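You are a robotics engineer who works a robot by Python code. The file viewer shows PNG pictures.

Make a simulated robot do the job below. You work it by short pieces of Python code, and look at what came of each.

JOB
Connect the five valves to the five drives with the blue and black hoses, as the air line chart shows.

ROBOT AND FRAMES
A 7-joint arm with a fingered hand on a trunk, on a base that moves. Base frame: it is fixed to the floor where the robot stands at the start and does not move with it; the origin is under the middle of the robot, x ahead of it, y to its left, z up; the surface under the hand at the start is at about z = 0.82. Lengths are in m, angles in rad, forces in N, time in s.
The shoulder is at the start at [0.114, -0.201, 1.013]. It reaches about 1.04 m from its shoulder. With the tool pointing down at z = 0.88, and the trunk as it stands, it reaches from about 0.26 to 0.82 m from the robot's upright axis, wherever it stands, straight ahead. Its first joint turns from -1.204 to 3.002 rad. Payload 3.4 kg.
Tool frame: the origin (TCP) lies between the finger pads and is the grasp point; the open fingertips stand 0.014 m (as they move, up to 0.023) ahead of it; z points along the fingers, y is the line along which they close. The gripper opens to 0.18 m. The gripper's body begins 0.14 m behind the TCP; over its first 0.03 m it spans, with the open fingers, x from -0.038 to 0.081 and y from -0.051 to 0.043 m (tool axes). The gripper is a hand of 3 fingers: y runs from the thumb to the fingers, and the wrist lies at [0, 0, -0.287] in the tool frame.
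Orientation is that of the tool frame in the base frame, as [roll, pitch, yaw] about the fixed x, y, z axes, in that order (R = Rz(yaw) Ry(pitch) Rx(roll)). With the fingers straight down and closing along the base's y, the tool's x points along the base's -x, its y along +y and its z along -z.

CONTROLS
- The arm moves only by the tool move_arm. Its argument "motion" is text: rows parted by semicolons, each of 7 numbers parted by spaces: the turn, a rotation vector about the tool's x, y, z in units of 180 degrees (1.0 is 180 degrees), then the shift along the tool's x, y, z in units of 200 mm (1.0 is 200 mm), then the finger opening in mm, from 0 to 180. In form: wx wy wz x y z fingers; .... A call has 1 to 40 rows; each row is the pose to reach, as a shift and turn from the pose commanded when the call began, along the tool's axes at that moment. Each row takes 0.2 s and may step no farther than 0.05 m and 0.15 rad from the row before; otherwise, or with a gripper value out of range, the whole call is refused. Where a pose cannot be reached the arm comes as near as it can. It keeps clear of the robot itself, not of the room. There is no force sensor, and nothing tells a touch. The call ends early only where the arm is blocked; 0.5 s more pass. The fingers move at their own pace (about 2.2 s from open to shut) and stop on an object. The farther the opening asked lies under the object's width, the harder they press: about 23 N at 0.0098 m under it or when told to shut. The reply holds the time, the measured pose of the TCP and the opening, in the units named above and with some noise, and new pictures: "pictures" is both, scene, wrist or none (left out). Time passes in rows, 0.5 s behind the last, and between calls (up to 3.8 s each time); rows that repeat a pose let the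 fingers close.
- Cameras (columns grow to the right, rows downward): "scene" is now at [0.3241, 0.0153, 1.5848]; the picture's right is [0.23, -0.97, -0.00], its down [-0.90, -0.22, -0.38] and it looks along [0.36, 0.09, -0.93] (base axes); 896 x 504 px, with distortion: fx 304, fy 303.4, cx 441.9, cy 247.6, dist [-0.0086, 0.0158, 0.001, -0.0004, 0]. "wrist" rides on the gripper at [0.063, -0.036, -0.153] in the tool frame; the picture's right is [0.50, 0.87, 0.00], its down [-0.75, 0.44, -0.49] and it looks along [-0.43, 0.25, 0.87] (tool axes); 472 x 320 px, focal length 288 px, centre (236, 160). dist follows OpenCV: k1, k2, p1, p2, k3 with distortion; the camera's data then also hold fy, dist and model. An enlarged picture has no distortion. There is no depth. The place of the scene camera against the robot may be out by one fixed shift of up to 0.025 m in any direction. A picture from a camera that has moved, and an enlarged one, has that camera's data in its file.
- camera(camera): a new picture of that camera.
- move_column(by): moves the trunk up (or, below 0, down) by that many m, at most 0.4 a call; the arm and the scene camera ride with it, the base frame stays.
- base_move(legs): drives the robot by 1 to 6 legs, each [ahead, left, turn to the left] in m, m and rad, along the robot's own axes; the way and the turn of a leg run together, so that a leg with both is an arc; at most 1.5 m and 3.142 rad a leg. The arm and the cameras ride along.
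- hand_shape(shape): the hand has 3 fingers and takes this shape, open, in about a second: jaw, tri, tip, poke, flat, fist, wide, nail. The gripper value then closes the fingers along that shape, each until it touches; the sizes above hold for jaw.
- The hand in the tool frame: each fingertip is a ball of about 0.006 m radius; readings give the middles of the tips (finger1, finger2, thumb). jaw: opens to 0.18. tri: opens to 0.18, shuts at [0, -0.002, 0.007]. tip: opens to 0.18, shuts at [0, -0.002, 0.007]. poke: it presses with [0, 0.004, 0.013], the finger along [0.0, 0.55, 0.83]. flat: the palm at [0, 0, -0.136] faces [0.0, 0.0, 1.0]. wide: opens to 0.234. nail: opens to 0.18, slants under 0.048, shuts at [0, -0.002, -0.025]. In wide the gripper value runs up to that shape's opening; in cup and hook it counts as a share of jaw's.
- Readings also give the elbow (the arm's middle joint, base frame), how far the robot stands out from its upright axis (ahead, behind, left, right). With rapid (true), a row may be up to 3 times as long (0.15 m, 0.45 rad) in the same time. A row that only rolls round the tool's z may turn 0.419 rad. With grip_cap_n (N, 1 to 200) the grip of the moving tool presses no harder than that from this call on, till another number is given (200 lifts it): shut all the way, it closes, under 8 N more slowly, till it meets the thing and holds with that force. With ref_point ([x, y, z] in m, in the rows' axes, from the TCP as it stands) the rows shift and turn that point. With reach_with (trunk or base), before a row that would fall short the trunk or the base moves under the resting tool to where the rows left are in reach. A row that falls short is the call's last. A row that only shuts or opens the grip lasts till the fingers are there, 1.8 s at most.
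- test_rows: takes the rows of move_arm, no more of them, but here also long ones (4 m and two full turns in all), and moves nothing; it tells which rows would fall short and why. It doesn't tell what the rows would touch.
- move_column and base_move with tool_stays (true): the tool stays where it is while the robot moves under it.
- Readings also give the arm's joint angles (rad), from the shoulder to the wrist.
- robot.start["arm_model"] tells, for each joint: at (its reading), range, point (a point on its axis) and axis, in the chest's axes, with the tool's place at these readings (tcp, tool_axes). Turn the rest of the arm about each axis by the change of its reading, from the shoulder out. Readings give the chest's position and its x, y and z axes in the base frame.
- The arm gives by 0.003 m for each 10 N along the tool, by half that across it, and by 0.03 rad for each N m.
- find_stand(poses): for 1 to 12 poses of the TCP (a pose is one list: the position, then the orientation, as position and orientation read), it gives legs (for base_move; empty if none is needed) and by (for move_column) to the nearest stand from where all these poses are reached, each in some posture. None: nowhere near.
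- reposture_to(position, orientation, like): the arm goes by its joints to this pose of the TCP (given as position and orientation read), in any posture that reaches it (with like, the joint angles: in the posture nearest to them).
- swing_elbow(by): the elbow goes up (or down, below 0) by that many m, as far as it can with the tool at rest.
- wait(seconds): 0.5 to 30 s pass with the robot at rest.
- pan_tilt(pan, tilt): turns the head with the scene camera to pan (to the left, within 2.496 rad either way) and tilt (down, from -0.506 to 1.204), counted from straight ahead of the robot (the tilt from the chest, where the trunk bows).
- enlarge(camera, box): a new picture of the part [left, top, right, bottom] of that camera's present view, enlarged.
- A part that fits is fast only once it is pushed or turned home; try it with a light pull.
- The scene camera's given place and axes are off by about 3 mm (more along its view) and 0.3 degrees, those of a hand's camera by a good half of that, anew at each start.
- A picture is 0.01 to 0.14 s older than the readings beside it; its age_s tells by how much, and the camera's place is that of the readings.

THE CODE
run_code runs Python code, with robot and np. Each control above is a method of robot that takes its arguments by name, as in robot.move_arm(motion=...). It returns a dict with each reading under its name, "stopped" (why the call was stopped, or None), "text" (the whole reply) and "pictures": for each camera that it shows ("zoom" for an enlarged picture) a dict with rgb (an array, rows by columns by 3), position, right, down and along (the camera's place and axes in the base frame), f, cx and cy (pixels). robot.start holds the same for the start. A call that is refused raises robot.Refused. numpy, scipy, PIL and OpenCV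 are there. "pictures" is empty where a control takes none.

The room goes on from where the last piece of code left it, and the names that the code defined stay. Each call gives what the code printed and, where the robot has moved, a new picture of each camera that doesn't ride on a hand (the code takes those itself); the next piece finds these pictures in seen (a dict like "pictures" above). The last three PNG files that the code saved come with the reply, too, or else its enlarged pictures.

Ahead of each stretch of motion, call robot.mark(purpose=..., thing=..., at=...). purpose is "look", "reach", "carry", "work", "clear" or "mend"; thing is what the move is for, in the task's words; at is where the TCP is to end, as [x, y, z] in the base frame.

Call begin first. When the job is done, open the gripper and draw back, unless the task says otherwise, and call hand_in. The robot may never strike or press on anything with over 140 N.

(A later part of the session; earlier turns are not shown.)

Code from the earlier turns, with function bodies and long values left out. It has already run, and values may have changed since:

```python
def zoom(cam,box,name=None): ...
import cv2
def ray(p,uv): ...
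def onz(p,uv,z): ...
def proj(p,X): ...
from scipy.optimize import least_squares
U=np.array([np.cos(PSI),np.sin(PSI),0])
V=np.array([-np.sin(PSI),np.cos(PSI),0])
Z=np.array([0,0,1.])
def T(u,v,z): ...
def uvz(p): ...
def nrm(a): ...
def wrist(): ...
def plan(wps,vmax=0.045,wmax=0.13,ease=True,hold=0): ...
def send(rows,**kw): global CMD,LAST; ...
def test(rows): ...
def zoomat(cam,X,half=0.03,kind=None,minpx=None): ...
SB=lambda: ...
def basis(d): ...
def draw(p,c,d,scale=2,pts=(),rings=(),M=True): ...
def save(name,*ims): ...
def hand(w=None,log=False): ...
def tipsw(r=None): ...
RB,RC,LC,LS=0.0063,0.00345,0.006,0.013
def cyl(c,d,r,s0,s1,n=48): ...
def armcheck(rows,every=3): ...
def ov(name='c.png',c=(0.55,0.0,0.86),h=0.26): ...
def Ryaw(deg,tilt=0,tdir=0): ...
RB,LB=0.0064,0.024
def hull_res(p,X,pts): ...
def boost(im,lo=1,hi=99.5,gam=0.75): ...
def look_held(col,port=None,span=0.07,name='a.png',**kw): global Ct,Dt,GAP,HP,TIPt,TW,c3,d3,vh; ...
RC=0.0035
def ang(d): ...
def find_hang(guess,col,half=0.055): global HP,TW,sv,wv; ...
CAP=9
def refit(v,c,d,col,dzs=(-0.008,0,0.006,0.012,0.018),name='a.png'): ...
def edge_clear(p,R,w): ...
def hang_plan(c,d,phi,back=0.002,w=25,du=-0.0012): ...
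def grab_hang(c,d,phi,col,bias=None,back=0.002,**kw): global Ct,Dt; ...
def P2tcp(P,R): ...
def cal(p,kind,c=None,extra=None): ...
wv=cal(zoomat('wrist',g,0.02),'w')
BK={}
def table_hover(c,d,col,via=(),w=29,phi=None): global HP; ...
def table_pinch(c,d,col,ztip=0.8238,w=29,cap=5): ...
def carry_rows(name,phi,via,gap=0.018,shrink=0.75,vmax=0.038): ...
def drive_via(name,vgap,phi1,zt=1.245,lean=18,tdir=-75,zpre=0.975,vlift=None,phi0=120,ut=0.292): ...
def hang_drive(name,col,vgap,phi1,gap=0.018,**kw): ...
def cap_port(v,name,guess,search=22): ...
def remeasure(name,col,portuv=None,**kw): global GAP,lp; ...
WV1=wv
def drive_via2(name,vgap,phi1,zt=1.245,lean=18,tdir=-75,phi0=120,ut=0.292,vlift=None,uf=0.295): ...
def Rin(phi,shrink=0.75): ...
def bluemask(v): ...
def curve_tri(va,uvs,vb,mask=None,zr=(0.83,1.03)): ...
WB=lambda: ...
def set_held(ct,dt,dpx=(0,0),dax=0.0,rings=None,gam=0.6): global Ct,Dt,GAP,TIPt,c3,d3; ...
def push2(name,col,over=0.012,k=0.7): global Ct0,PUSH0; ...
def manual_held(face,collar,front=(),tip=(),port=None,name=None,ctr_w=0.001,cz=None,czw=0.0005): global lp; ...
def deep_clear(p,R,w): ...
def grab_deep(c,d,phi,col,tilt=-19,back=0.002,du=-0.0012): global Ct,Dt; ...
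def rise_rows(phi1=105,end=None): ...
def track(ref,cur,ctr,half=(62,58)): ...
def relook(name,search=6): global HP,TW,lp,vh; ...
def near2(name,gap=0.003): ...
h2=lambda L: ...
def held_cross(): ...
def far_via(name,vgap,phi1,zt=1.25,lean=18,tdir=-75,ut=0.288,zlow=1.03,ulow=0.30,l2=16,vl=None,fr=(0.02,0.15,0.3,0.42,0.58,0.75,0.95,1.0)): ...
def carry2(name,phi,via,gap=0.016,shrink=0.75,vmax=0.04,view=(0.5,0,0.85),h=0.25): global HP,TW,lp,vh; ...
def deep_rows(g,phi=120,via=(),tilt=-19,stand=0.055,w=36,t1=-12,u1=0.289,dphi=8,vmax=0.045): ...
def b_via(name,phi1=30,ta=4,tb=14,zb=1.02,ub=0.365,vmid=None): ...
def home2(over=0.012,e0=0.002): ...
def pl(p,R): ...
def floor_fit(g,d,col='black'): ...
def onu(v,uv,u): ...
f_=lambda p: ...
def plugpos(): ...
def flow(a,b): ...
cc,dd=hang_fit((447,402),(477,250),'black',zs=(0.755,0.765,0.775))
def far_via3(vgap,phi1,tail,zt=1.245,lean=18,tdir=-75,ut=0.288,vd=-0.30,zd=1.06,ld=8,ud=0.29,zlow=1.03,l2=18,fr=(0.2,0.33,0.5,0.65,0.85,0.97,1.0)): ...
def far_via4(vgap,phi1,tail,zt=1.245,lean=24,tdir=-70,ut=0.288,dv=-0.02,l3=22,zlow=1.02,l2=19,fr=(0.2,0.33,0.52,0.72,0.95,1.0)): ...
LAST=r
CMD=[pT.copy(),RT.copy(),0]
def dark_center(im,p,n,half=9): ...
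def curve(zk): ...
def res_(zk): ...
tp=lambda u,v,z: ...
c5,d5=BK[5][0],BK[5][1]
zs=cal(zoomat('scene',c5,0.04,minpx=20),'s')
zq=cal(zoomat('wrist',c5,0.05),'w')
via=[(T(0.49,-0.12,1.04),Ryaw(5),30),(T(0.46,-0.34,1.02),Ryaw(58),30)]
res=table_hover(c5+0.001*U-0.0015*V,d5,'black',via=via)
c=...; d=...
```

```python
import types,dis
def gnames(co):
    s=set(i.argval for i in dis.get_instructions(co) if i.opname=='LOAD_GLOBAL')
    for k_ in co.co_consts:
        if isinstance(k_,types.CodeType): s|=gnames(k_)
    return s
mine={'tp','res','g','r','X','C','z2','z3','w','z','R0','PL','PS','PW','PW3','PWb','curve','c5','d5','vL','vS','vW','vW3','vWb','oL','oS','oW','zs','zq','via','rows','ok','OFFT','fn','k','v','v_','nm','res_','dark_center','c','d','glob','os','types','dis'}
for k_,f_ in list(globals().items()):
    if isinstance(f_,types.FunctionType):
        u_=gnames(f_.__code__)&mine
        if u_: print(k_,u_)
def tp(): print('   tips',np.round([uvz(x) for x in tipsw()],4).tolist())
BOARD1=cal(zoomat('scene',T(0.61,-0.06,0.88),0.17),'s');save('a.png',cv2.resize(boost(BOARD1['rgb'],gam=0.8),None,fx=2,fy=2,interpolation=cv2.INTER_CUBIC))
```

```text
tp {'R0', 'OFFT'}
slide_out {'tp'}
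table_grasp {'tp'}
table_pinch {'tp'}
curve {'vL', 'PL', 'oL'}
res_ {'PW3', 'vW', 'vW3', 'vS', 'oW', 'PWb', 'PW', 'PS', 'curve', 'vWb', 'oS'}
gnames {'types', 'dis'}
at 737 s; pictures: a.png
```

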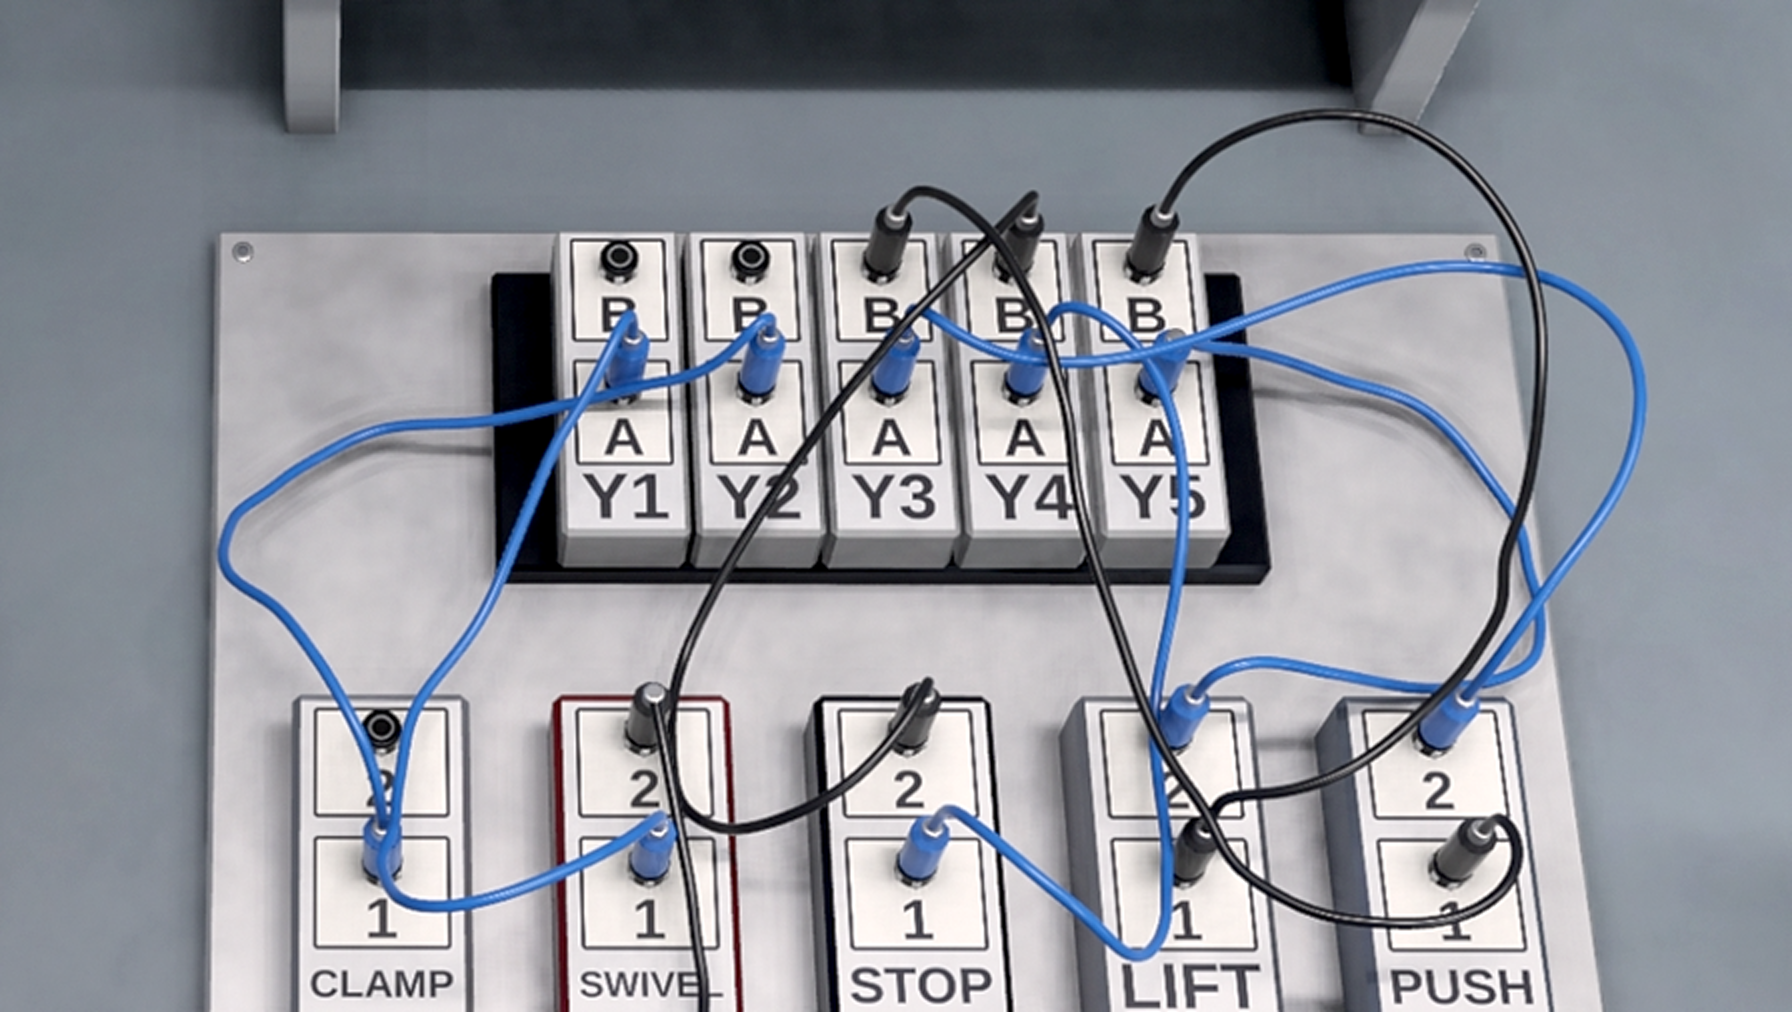

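```python
r=table_pinch(c+0.0005*U,d,'black',ztip=0.822);held_cross()
```

```text
5 rows: every row is in reach
fingertips at the last pose, as now bent (base frame): [[0.494, -0.446, 0.823], [0.53, -0.443, 0.823], [0.514, -0.475, 0.823]]
t 738.7 uvz [ 0.4552 -0.5154  0.8331] err mm [ 1.  -2.5  3.1] rot [-0.004 -0.001 -0.003] w 0.0223 q [0.899, 1.253, -1.487, 1.29, 1.51, -0.977, -1.473] tips [[0.0081, 0.006, 0.005], [-0.0096, 0.006, 0.0049], [-0.0003, -0.0161, 0.006]]
   tips [[0.4469, -0.5084, 0.8282], [0.4646, -0.5091, 0.8283], [0.4544, -0.5308, 0.8273]]
   plug [ 454.2 -516.1  826.4]
   pinch gap 22.1
at 739 s; pictures: scene, a.png
```

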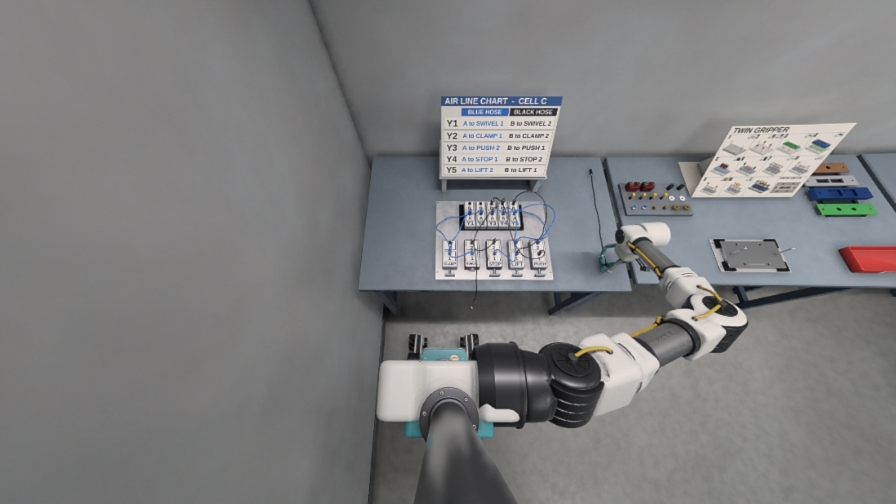

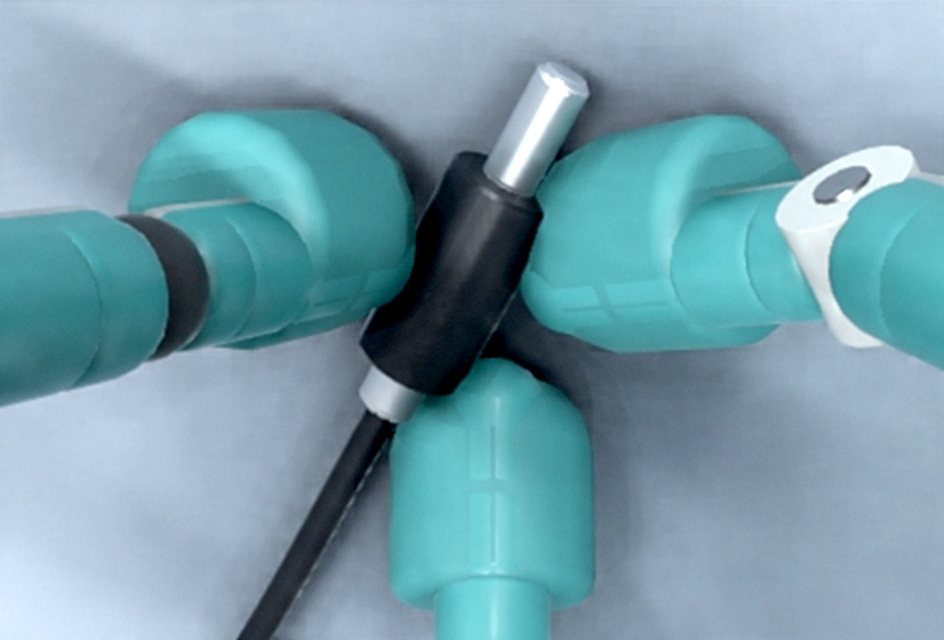

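```python
def gentle_out2(col,vout,vin,P3):
    p,R=CMD[0].copy(),CMD[1]
    R1=Ryaw(90,0);R3=Ryaw(90,-25)
    robot.mark(purpose='carry',thing=col+' hose end over the bench edge',at=[float(x) for x in P2tcp(P3,R3)])
    pa=p*0.9+0.1*P2tcp(T(0.354,vin,0.829),R1);pa[2]=0.835
    rows=[(p+0.0015*Z,R,0),(p+0.002*Z,R,0)]+plan([(pa,R,0),(P2tcp(T(0.354,vin,0.829),R1),R1,0)],vmax=0.025)
    if 'every row' not in test(rows): return
    send(rows)
    if not held_cross(): return
    rows=plan([(P2tcp(T(0.319,vout,0.823),Ryaw(90,-7)),Ryaw(90,-7),0),(P2tcp(T(0.306,vout,0.802),Ryaw(90,-17)),Ryaw(90,-17),0),(P2tcp(P3,R3),R3,0)],vmax=0.016)
    print([round(edge_clear(x[0],x[1],14)*1e3) for x in rows])
    if 'every row' not in test(rows): return
    send(rows);held_cross();h=zoomat('wrist',tipsw().mean(0),0.045);save('a.png',cv2.resize(boost(h['rgb']),None,fx=2,fy=2,interpolation=cv2.INTER_CUBIC));ov('b.png',(0.6,vout,0.82),0.3);return True
VO=-0.415
for P_,t_ in ((T(0.2995,VO,0.770),-27),(T(0.303,VO,0.781),-25),(T(0.306,VO,0.802),-17)):
    R_=Ryaw(90,t_);print([round(edge_clear(P2tcp(P_,R_),R_,w_)*1e3,1) for w_ in (14,38)])
gentle_out2('black',VO,-0.435,T(0.303,VO,0.781))
```

```text
[np.float64(20.2), np.float64(10.9)]
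[np.float64(15.3), np.float64(6.5)]
[np.float64(12.7), np.float64(4.6)]
9 rows: every row is in reach
fingertips at the last pose, as now bent (base frame): [[0.393, -0.381, 0.831], [0.412, -0.379, 0.831], [0.405, -0.402, 0.83]]
t 741.2 uvz [ 0.3527 -0.4315  0.8368] err mm [-1.3 -0.2  0.8] rot [ 0.001  0.    -0.002] w 0.0205 q [0.763, 1.499, -1.545, 1.82, 1.258, -0.84, -1.117] tips [[0.009, 0.0054, 0.0051], [-0.0097, 0.0052, 0.0051], [0.0003, -0.0164, 0.0067]]
   pinch gap 21.7
[2, 2, 2, 9, 12, 13, 14, 15]
8 rows: every row is in reach
fingertips at the last pose, as now bent (base frame): [[0.34, -0.368, 0.779], [0.357, -0.366, 0.787], [0.352, -0.388, 0.781]]
t 746.6 uvz [ 0.3004 -0.4116  0.7872] err mm [ 0.4 -0.1 -0.1] rot [ 0.003  0.003 -0.003] w 0.0191 q [-0.789, 0.7, 0.291, 1.918, 0.728, -0.799, -1.541] tips [[0.01, 0.0052, 0.0058], [-0.0092, 0.0046, 0.0071], [0.0003, -0.0164, 0.0067]]
   pinch gap 21.3
at 747 s; pictures: scene, a.png, b.png
```

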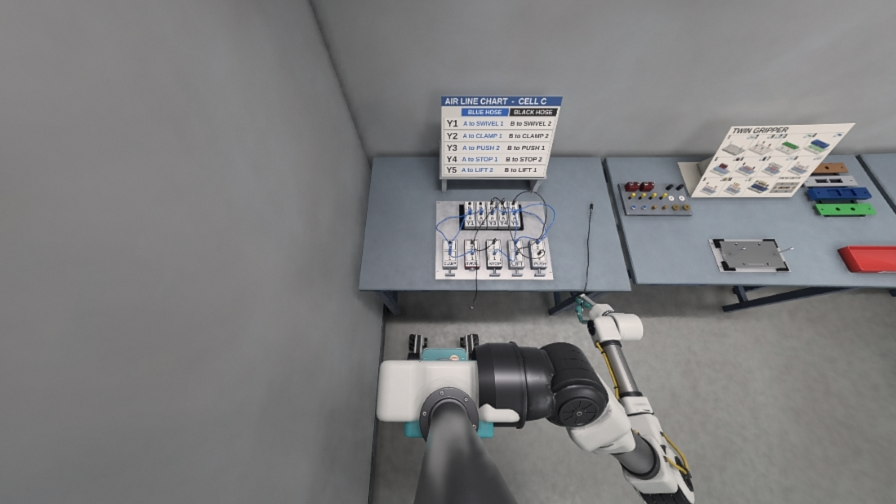

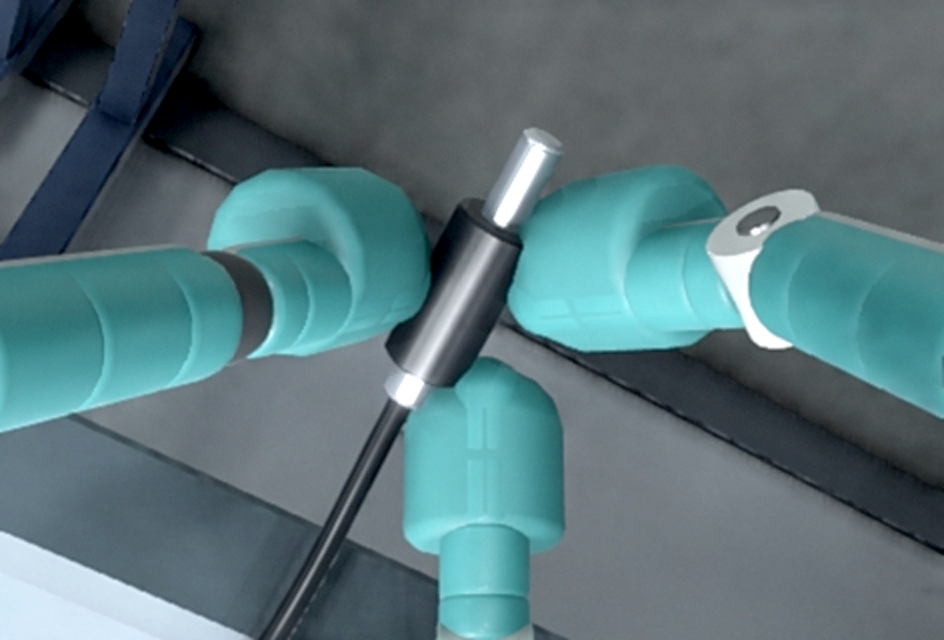

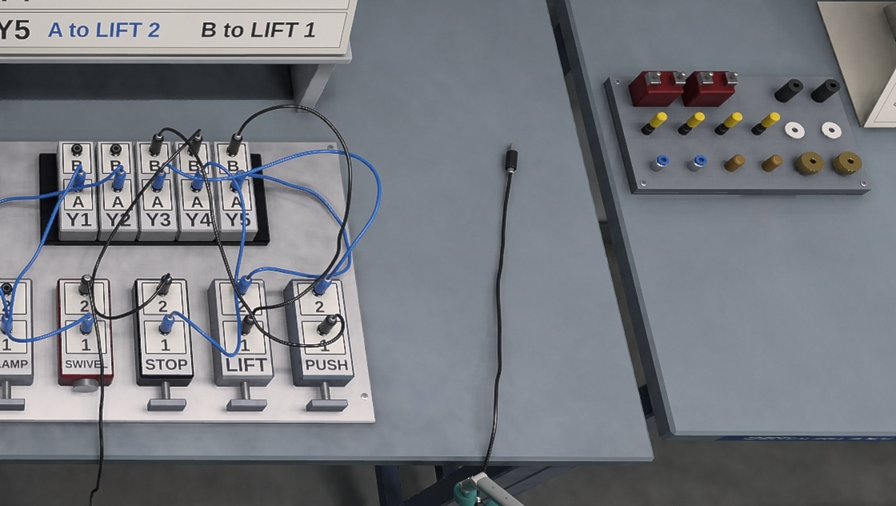

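```python
import time
sv_=ov('b.png',(0.6,VO,0.82),0.3);FAR=onz(sv_,(511,161),0.8264);print(uvz(FAR))
sb_=cal(SB(),'s');q_=proj(sb_,FAR-0.015*U);FBOX=[int(q_[0]-75),int(q_[1]-42),int(q_[0]+74),int(q_[1]+42)];print(FBOX)
def far_pos():
    p_=zoom('scene',FBOX);v_=cal(p_,'s');g_=p_['rgb'].astype(np.float32).mean(2);q_=proj(v_,FAR);x0=int(q_[0])-50;sub=g_[:,x0:x0+100]
    m_=cv2.morphologyEx((sub<0.62*np.median(sub)).astype(np.uint8),cv2.MORPH_OPEN,np.ones((9,9),np.uint8));yy,xx=np.nonzero(m_);far_pos.im=p_['rgb'];far_pos.n=len(yy)
    return uvz(onz(v_,(xx.mean()+x0,yy.mean()),0.8264)) if len(yy)>40 else None
for i in range(3):
    t0=time.time();f_=far_pos();print(f_,far_pos.n,round(time.time()-t0,2))
F0=f_;save('a.png',far_pos.im)
R4=Ryaw(120,-2);p4=T(0.309,VO-0.006,0.800);p,R=CMD[0].copy(),CMD[1]
HROWS=[(p,R,38),(p,R,38)]+plan([(p4,R4,36)],vmax=0.02);print([round(edge_clear(x[0],x[1],37)*1e3,1) for x in HROWS]);test(HROWS)
```

```text
[ 0.7225 -0.5057  0.8264]
[516, 167, 665, 251]
[ 0.7171 -0.5027  0.8264] 975 1.15
[ 0.7174 -0.5028  0.8264] 970 0.32
[ 0.7171 -0.5027  0.8264] 979 0.3
[np.float64(6.8), np.float64(6.8), np.float64(5.8), np.float64(4.4), np.float64(3.5), np.float64(3.1), np.float64(3.2), np.float64(3.5), np.float64(3.8)]
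9 rows: every row is in reach
fingertips at the last pose, as now bent (base frame): [[0.346, -0.383, 0.794], [0.362, -0.371, 0.794], [0.367, -0.394, 0.793]]
at 747 s; pictures: scene, b.png, a.png
```

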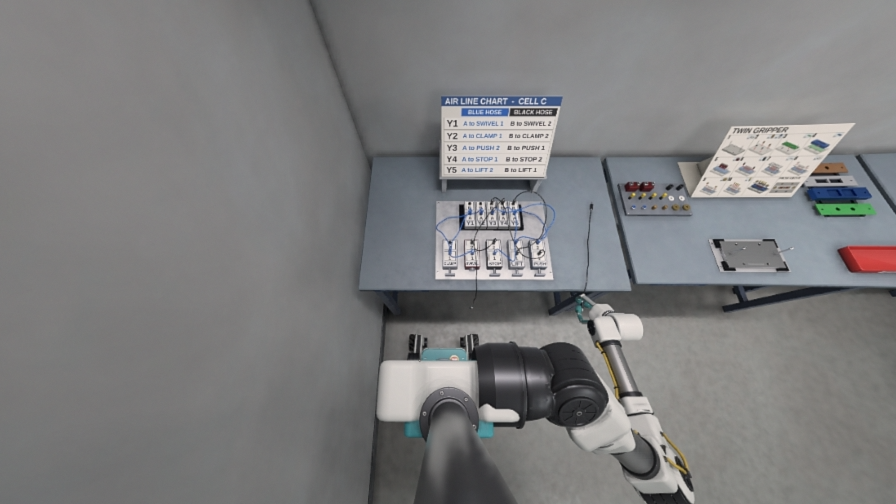

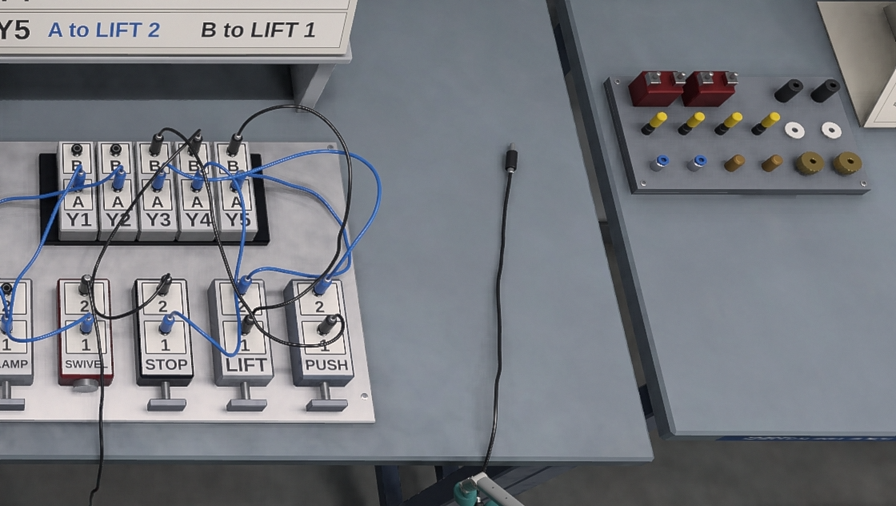

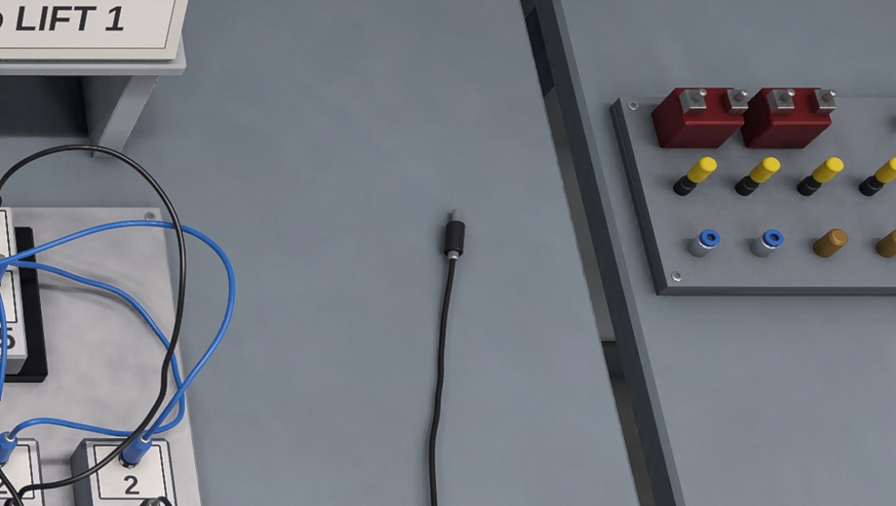

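```python
robot.mark(purpose='reach',thing='black hose, end-on',at=[float(x) for x in T(0.316,VO-0.004,0.776)])
send(HROWS)
fa=far_pos();fb=far_pos();print('far',F0,fa,fb)
slid=(F0[0]-fb[0]) if fb is not None else 0;rate=(fa[0]-fb[0]) if (fa is not None and fb is not None) else 0
if slid>0.005 or rate>0.0012:
    print('SLIDING');HP=hand();grab_hang(T(0.320,VO-0.004,0.768-min(slid+3*rate,0.04)),nrm(T(-0.2,0,-0.98)),120,'black',bias=np.zeros(3),back=0.002)
else:
    find_hang(T(0.314,VO-0.003,0.768),'black',half=0.035);print(far_pos())
```

```text
t 750.4 uvz [ 0.3087 -0.4204  0.7994] err mm [-0.4  0.6 -0.6] rot [-0.     0.002  0.006] w 0.0349 q [-0.565, 1.122, -0.019, 1.848, 0.96, -1.096, -1.796] tips [[0.0204, 0.0124, 0.0077], [-0.0206, 0.0121, 0.0072], [-0.0003, -0.0253, 0.0077]]
far [ 0.7171 -0.5027  0.8264] [ 0.6952 -0.4971  0.8264] [ 0.6935 -0.4966  0.8264]
SLIDING
droop 78 tilt -12.0 theta 24
bias [0. 0. 0.]
clear [5, 9, 5, 2]
7 rows: every row is in reach
fingertips at the last pose, as now bent (base frame): [[0.344, -0.381, 0.735], [0.376, -0.355, 0.744], [0.382, -0.398, 0.744]]
t 753.4 uvz [ 0.3187 -0.4194  0.7473] err mm [ 1.  -0.3 -0.7] rot [ 0.    -0.001  0.   ] w 0.0001 q [-0.579, 0.97, -0.038, 1.756, 0.801, -0.869, -1.854] tips [[0.0042, 0.0028, 0.0065], [-0.004, 0.0033, 0.0074], [-0.0004, -0.0043, 0.0069]]
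  front 0 stem 0 score 0 tip before stem [ 4.7  2.6 31.3]
  tool c [0.3 0.1 6.8] d [0.1766 0.1021 0.979 ] theta 11.8 tip [ 4.7  2.6 31.3] dist to fingers [4.7 5.4 4.4] axial [ 0.6  0.1 -0.5]
at 753 s; pictures: scene, a.png
```

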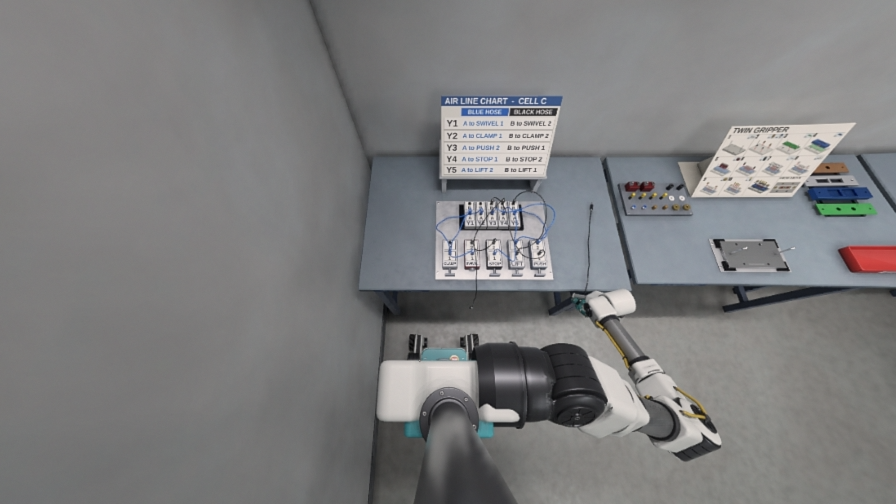

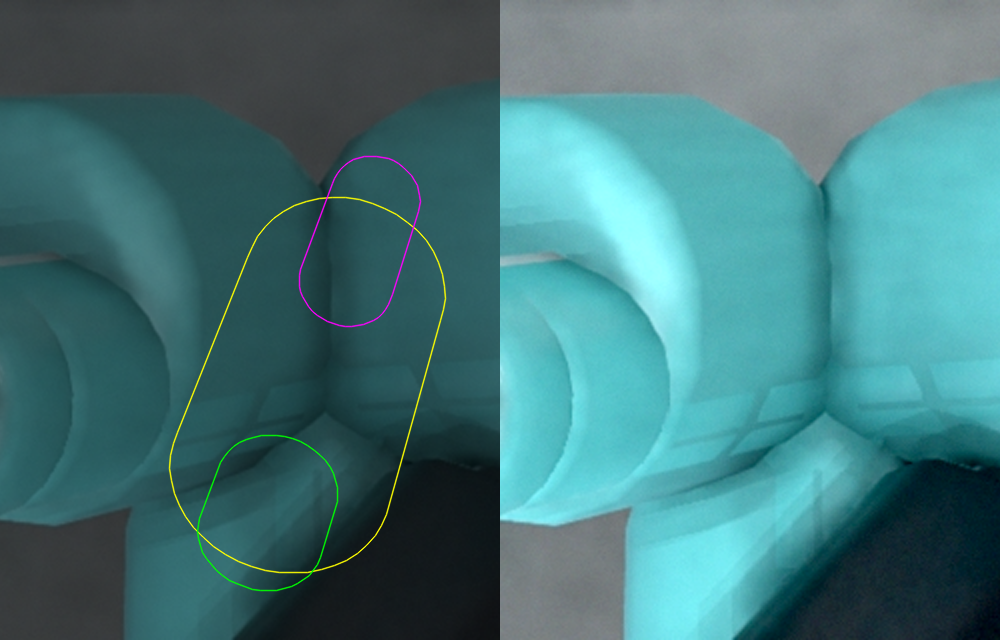

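```python
print(far_pos(),far_pos())
w=wrist();save('a.png',cv2.resize(boost(w['rgb'],gam=0.7),None,fx=2,fy=2,interpolation=cv2.INTER_CUBIC))
zs=cal(zoomat('scene',T(0.33,-0.42,0.79),0.05,minpx=22),'s');save('b.png',boost(zs['rgb'],gam=0.7),far_pos.im)
```

```text
[ 0.714  -0.502   0.8264] [ 0.714  -0.502   0.8264]
at 753 s; pictures: a.png, b.png
```

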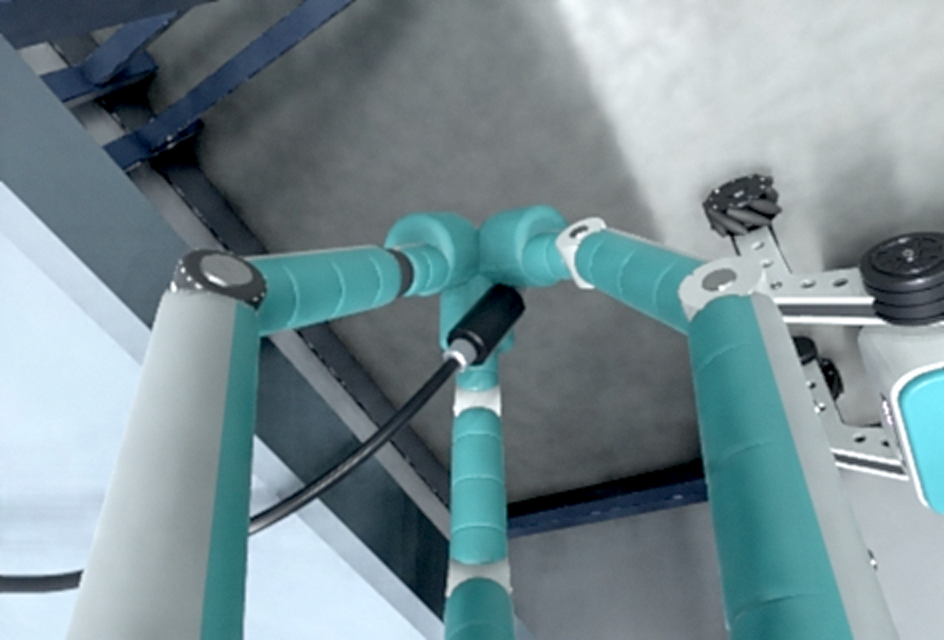

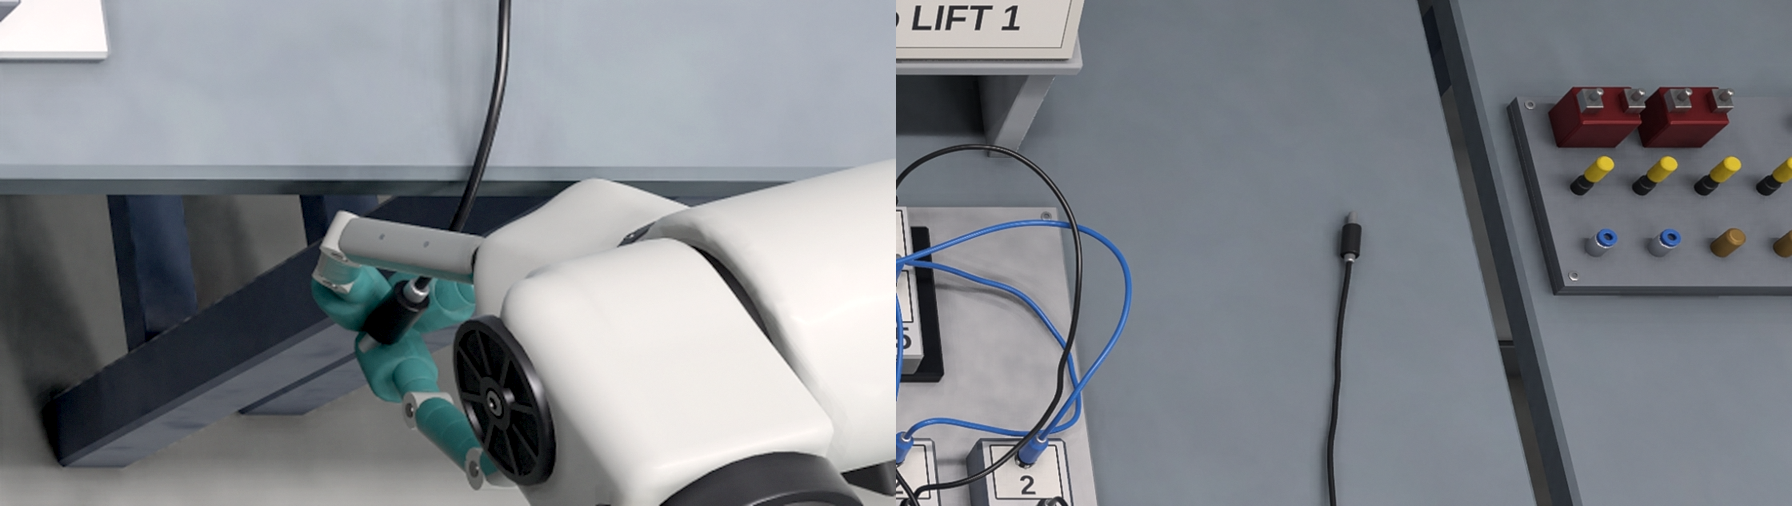

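```python
HP=hand(log=True);TW=tipsw();wb_=cal(w,'w')
def tri(va,pa,vb,pb):
    o1,d1=ray(va,pa);o2,d2=ray(vb,pb);A=np.stack([d1,-d2],1);t=np.linalg.lstsq(A,o2-o1,rcond=None)[0];X1,X2=o1+t[0]*d1,o2+t[1]*d2;print('  miss mm',round(np.linalg.norm(X1-X2)*1e3,1));return X1
Xc=tri(wb_,np.array([457,357])/2,zs,(419,286));Xf=tri(wb_,np.array([509,297])/2,zs,(376,332));print(uvz(Xc),uvz(Xf),np.linalg.norm(Xc-Xf))
dd=nrm(Xf-Xc);cc=Xc+0.018*dd
wv=cal(zoomat('wrist',cc,0.022),'w');cc,dd=refit(wv,cc,dd,'black',dzs=(-0.006,-0.003,0,0.003,0.006))
print('tip',uvz(cc+0.025*dd),'fingers',np.round([uvz(x) for x in TW],4))
```

```text
miss mm 0.1
  miss mm 1.2
[ 0.3213 -0.4134  0.7764] [ 0.3124 -0.4091  0.7467] 0.03132787693844159
98 [ 0.3182 -0.4087  0.7551] [-0.2689  0.1422 -0.9526]
92 [ 0.3177 -0.409   0.7553] [-0.2931  0.1285 -0.9474]
100 [ 0.3175 -0.4091  0.7552] [-0.2919  0.1296 -0.9476]
103 [ 0.3179 -0.409   0.7556] [-0.2591  0.1495 -0.9542]
102 [ 0.3176 -0.4094  0.7564] [-0.2538  0.1529 -0.9551]
tip [ 0.3114 -0.4052  0.7317] fingers [[ 0.315  -0.4184  0.7383]
 [ 0.3219 -0.4139  0.7388]
 [ 0.3224 -0.4223  0.7395]]
at 753 s; pictures: a.png
```

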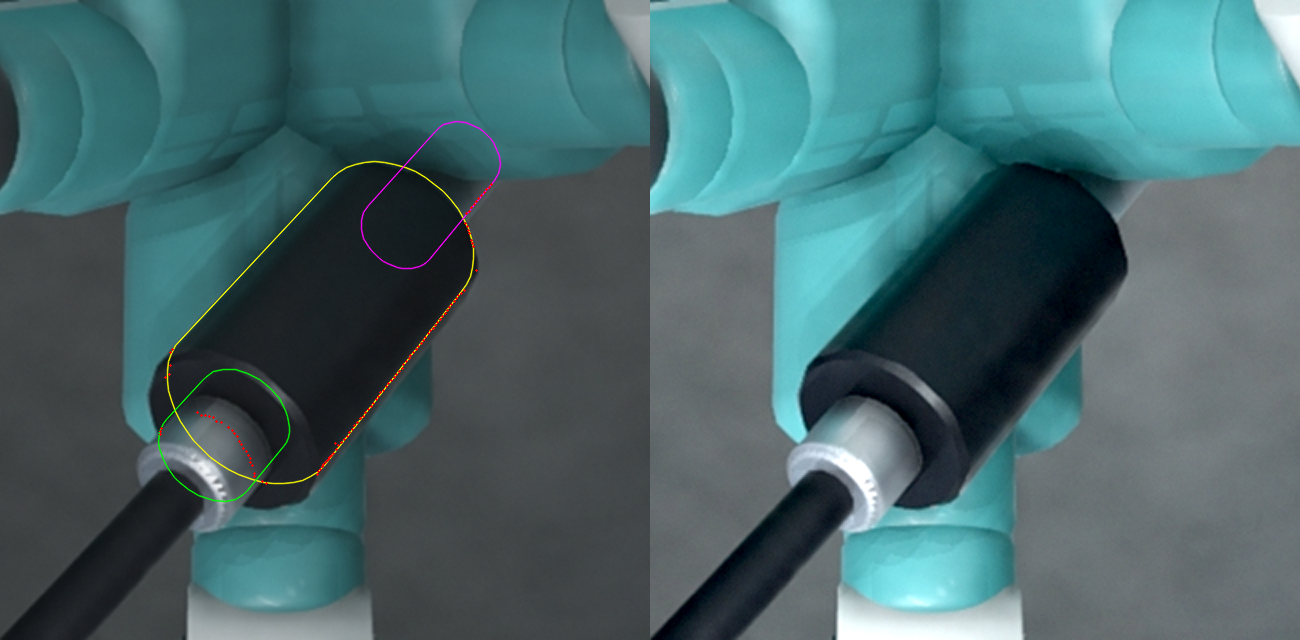

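```python
f_=lambda p:(np.array([p[0]-650+150,p[1]])+.5)/2-.5
body=np.array([f_(p) for p in [(800,393),(812,365),(900,272),(980,185),(1020,163),(1090,188),(1120,228),(1128,265),(1060,352),(1000,440),(960,497),(925,508)]])
col_=np.array([f_(p) for p in [(787,465),(800,443),(822,412),(858,530),(880,518),(905,482)]])
c0=Xc+0.018*nrm(Xf-Xc);d0=nrm(Xf-Xc);a_,b_=basis(d0)
def rs_(x):
    c=c0+x[:3];d=nrm(d0+x[3]*a_+x[4]*b_)
    return np.r_[hull_res(wv,cyl(c,d,RB,-LB/2,LB/2),body),hull_res(wv,cyl(c,d,RC,-LB/2-LC,-LB/2),col_),(proj(wv,c-0.018*d)-f_((838,483)))/1.5,(proj(zs,c-0.018*d)-[419,286])/5]
r=least_squares(rs_,np.zeros(5),x_scale=[.001]*3+[.05]*2);cc=c0+r.x[:3];dd=nrm(d0+r.x[3]*a_+r.x[4]*b_);print(np.round(r.fun,1),uvz(cc),uvz(dd))
vb=dict(wv);vb['rgb']=boost(wv['rgb']);zb_=dict(zs);zb_['rgb']=boost(zs['rgb']);save('a.png',draw(vb,cc,dd,M=False),draw(zb_,cc,dd,scale=1,M=False,pts=TW))
print(hang_plan(cc,dd,120)[0]@np.array([U,V,Z]).T)
```

```text
[ 0.9 -1.1 -1.8 -1.6 -0.1  1.   0.5  0.2 -4.5 -0.3  2.3  1.4  0.9 -0.5  1.7  0.8  0.2 -1.7 -2.   1.8  0.  -0.7] [ 0.3163 -0.411   0.7607] [-0.3245  0.1134 -0.9391]
droop 70 tilt -7.0 theta 27
[ 0.3149 -0.4112  0.7695]
at 753 s; pictures: a.png
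```

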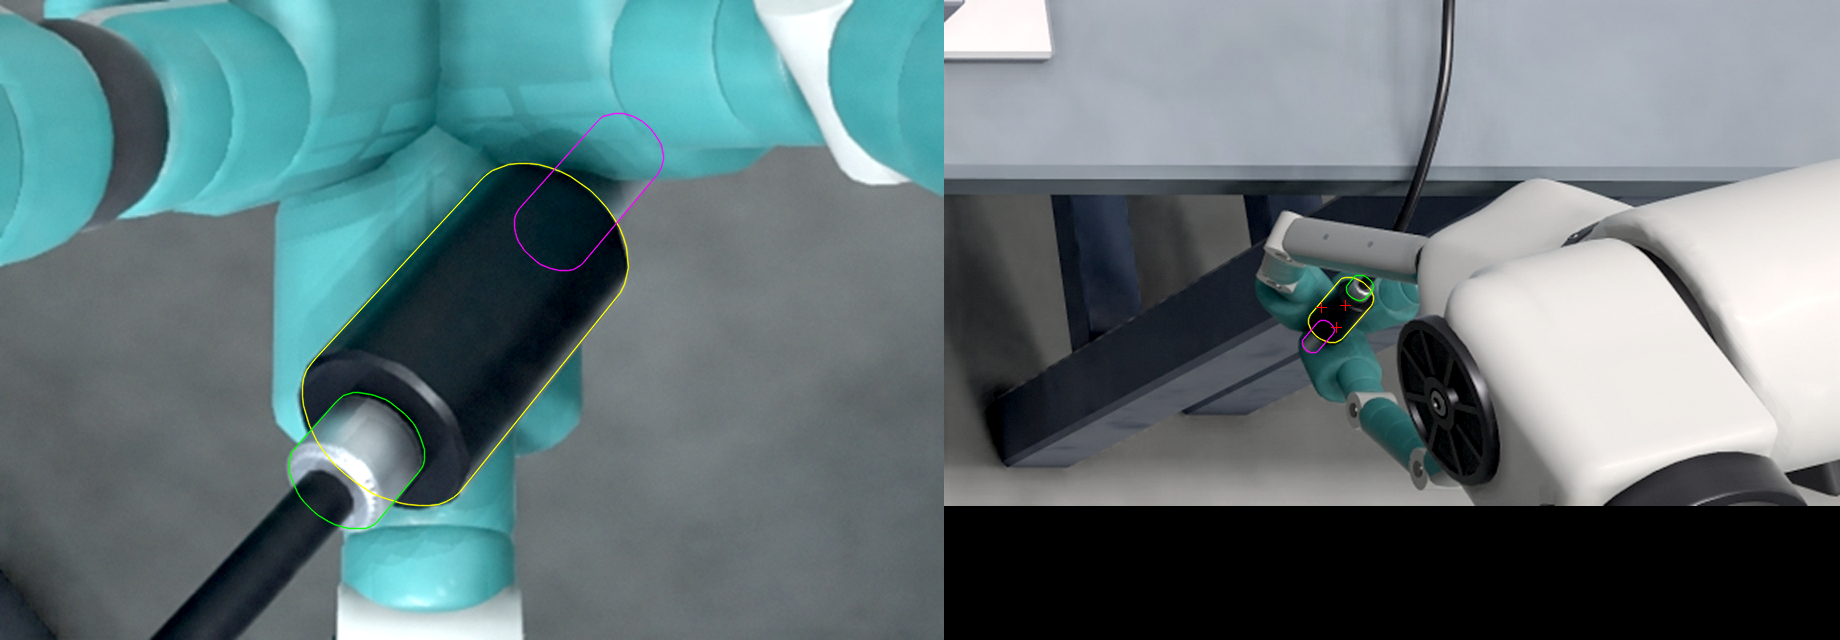

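```python
cg=cc+0.0005*U-0.0015*V
p,R=hang_plan(cg,dd,120,back=0.0005);bias=0.5*(HP[0]+np.array(LAST['position']))-CMD[0];p=p-0.8*bias
robot.mark(purpose='mend',thing='black hose, end-on',at=[float(x) for x in p])
p0,R0_=CMD[0].copy(),CMD[1]
rows=[(p0,R0_,30)]+plan([(p,R,27)],vmax=0.014);rows=[rows[0]]+[(x[0],x[1],max(x[2],27)) for x in rows[1:]]
print([round(edge_clear(x[0]+bias*.8,x[1],x[2])*1e3,1) for x in rows])
rows+=[(p,R,24),(p,R,0),(p,R,0)]
if 'every row' in test(rows):
    r=send(rows,grip_cap_n=CAP);Ct,Dt=np.array([0,-.001,.007]),nrm(0.5*(R.T@dd)+[0,0,.5]);look_held('black',span=0.12);print(far_pos())
```

```text
droop 70 tilt -7.0 theta 27
[np.float64(0.7), np.float64(1.3), np.float64(1.1), np.float64(0.9), np.float64(0.9)]
8 rows: every row is in reach
fingertips at the last pose, as now bent (base frame): [[0.357, -0.372, 0.762], [0.363, -0.367, 0.763], [0.364, -0.375, 0.763]]
t 757.0 uvz [ 0.3155 -0.4133  0.7691] err mm [ 1.4 -0.6 -0.1] rot [-0.001 -0.001  0.001] w 0.0113 q [-0.565, 1.037, -0.044, 1.813, 0.859, -0.99, -1.808] tips [[0.0103, 0.0062, 0.0072], [-0.0078, 0.0046, 0.007], [-0.0003, -0.009, 0.0057]]
  front 16 stem 21 score 141 tip before stem [ 5.5  3.9 30.7]
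  tool c [0.9 1.2 6.4] d [0.1858 0.117  0.9756] theta 12.7 tip [ 5.6  4.2 30.8] dist to fingers [10.2  9.4 10.1] axial [ 3.1 -0.6 -2.1]
[ 0.684  -0.4945  0.8264]
at 757 s; pictures: scene, a.png
```

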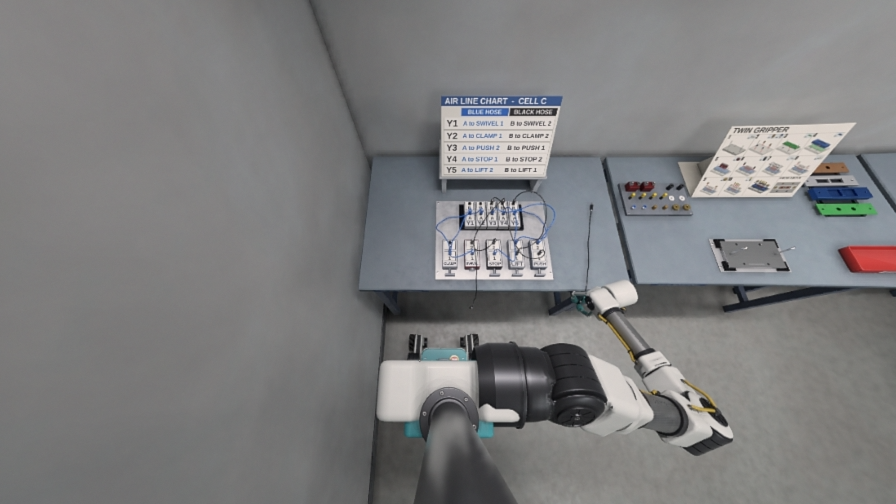

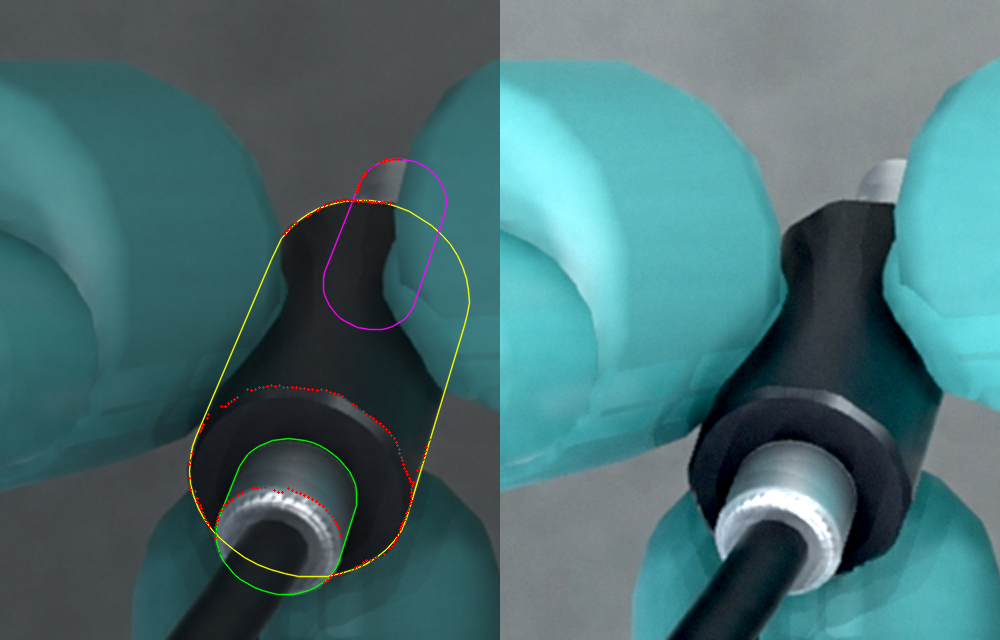

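```python
def via_c2(phi1=-65,zt=1.25,lean=18,tdir=-75,ut=0.288):
    v0=CMD[0]@V;vl=v0+0.03
    return [(T(0.305,v0,0.86),Ryaw(117,0)),(T(0.298,0.5*(v0+vl),1.04),Ryaw(98,0.5*lean,tdir*0.6)),(T(ut,vl-0.008,zt-0.05),Ryaw(78,0.85*lean,tdir)),(T(ut,vl+0.008,zt),Ryaw(60,lean,tdir)),
        (T(0.295,vl+0.08,zt-0.07),Ryaw(38,lean,tdir*0.55)),(T(0.297,-0.22,1.09),Ryaw(12,18,-15)),(T(0.305,-0.05,1.05),Ryaw(-25,19,-5)),(T(0.312,0.09,1.04),Ryaw(-52,19,10)),(T(0.36,0.16,1.03),Ryaw(phi1,17,15)),(T(0.485,0.135,1.0),None)]
via=via_c2();rows=carry_rows('C2',-90,via,0.016,0.85,0.04);print(len(rows));test(rows);armcheck(rows,every=3)
```

```text
40
40 rows: every row is in reach
fingertips at the last pose, as now bent (base frame): [[0.522, 0.168, 0.909], [0.504, 0.167, 0.912], [0.511, 0.182, 0.913]]
   0 tcp [ 0.31 -0.41  0.79] wrist [ 0.28 -0.41  1.08] elbow [-0.04 -0.41  1.24] [-0.6  1.1 -0.   1.9  0.9 -1.  -1.8] 0.0 0.57
   3 tcp [ 0.3  -0.41  0.91] wrist [ 0.31 -0.42  1.19] elbow [-0.05 -0.43  1.28] [-0.7  1.1  0.4  2.   1.1 -1.4 -1.7] 0.0 0.44
   6 tcp [ 0.3  -0.4   1.02] wrist [ 0.33 -0.43  1.31] elbow [-0.04 -0.44  1.29] [-0.7  1.2  0.7  2.1  1.4 -1.7 -1.4] 0.0 0.28
   9 tcp [ 0.29 -0.39  1.14] wrist [ 0.32 -0.45  1.42] elbow [-0.04 -0.45  1.33] [-0.8  1.2  1.1  2.1  1.7 -1.9 -1.2] 0.0 0.1
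   12 tcp [ 0.29 -0.38  1.24] wrist [ 0.31 -0.46  1.51] elbow [-0.03 -0.46  1.37] [-1.   1.3  1.5  2.1  2.  -2.  -0.8] 0.004 0.0
   15 tcp [ 0.29 -0.34  1.22] wrist [ 0.34 -0.41  1.49] elbow [-0.01 -0.46  1.37] [-0.9  1.4  1.3  2.2  2.  -2.  -0.3] 0.0 0.01
   18 tcp [ 0.3  -0.27  1.14] wrist [ 0.37 -0.32  1.42] elbow [ 0.03 -0.46  1.38] [-0.8  1.5  0.9  2.3  1.9 -1.8  0.2] 0.0 0.19
   21 tcp [ 0.3  -0.21  1.08] wrist [ 0.38 -0.23  1.36] elbow [ 0.11 -0.45  1.47] [-0.7  1.8  0.5  2.4  1.8 -1.4  0.8] 0.0 0.11
   24 tcp [ 0.3  -0.11  1.06] wrist [ 0.39 -0.12  1.33] elbow [ 0.24 -0.37  1.55] [-0.9  2.2  0.5  2.4  1.9 -1.   1.4] 0.0 0.07
   27 tcp [ 0.31 -0.    1.05] wrist [ 0.4  -0.    1.32] elbow [ 0.33 -0.28  1.55] [-1.1  2.5  0.8  2.4  1.9 -1.   2. ] 0.0 0.04
   30 tcp [0.32 0.11 1.04] wrist [0.44 0.05 1.37] elbow [ 0.34 -0.26  1.54] [-1.2  2.6  1.   2.3  1.9 -1.1  2.6] 0.114 0.0
   33 tcp [0.4  0.15 1.02] wrist [0.51 0.04 1.39] elbow [ 0.34 -0.26  1.54] [-1.2  2.6  1.   2.1  1.9 -1.   2.8] 0.173 0.0
   36 tcp [0.5  0.13 0.99] wrist [ 0.57 -0.02  1.37] elbow [ 0.34 -0.26  1.53] [-1.2  2.6  0.9  1.9  1.9 -0.9  2.9] 0.18 0.0
   39 tcp [0.53 0.11 0.92] wrist [ 0.6  -0.07  1.35] elbow [ 0.34 -0.27  1.53] [-1.2  2.6  0.8  1.8  1.9 -0.8  2.8] 0.245 0.0
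at 757 s; pictures: scene
```

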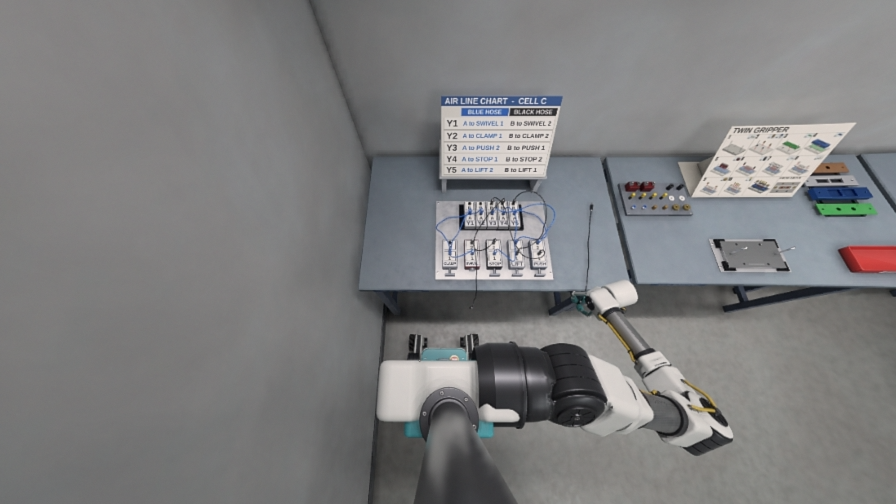

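```python
pe,Re,_=rows[-1]
t_=test(rows[1::2]+[(pe-0.02*Z,Re,0),(pe-0.043*Z,Re,0)])
if 'every row' in t_:
    r=carry2('C2',-90,via,gap=0.016,shrink=0.85,vmax=0.04,view=(0.48,0.08,0.85),h=0.2)
    save('c.png',cv2.resize(boost(wrist()['rgb'],gam=0.7),None,fx=2,fy=2,interpolation=cv2.INTER_CUBIC))
```

```text
22 rows: every row is in reach
fingertips at the last pose, as now bent (base frame): [[0.522, 0.168, 0.866], [0.504, 0.167, 0.869], [0.511, 0.182, 0.87]]
40 rows: every row is in reach
fingertips at the last pose, as now bent (base frame): [[0.522, 0.168, 0.909], [0.504, 0.167, 0.912], [0.511, 0.182, 0.913]]
t 768.2 uvz [0.5279 0.109  0.9177] err mm [-1.9 -0.9 -0.1] rot [0.004 0.004 0.   ] w 0.0113 q [1.066, 0.457, -1.424, 1.655, 1.3, -1.492, 2.74] tips [[0.0102, 0.0059, 0.0065], [-0.0084, 0.0047, 0.0054], [0.0001, -0.0096, 0.006]]
  shift px [ 20. -26.] 0.41
  rings {'C2': [1.0, -1.48]}
  port px [389.  58.]
c [0.9 1.2 6.4] tip [ 5.6  4.2 30.8] gap [-1.02 -4.32 15.37] tilt [ 0.027 -0.014]
at 770 s; pictures: scene, a.png, b.png, c.png
```

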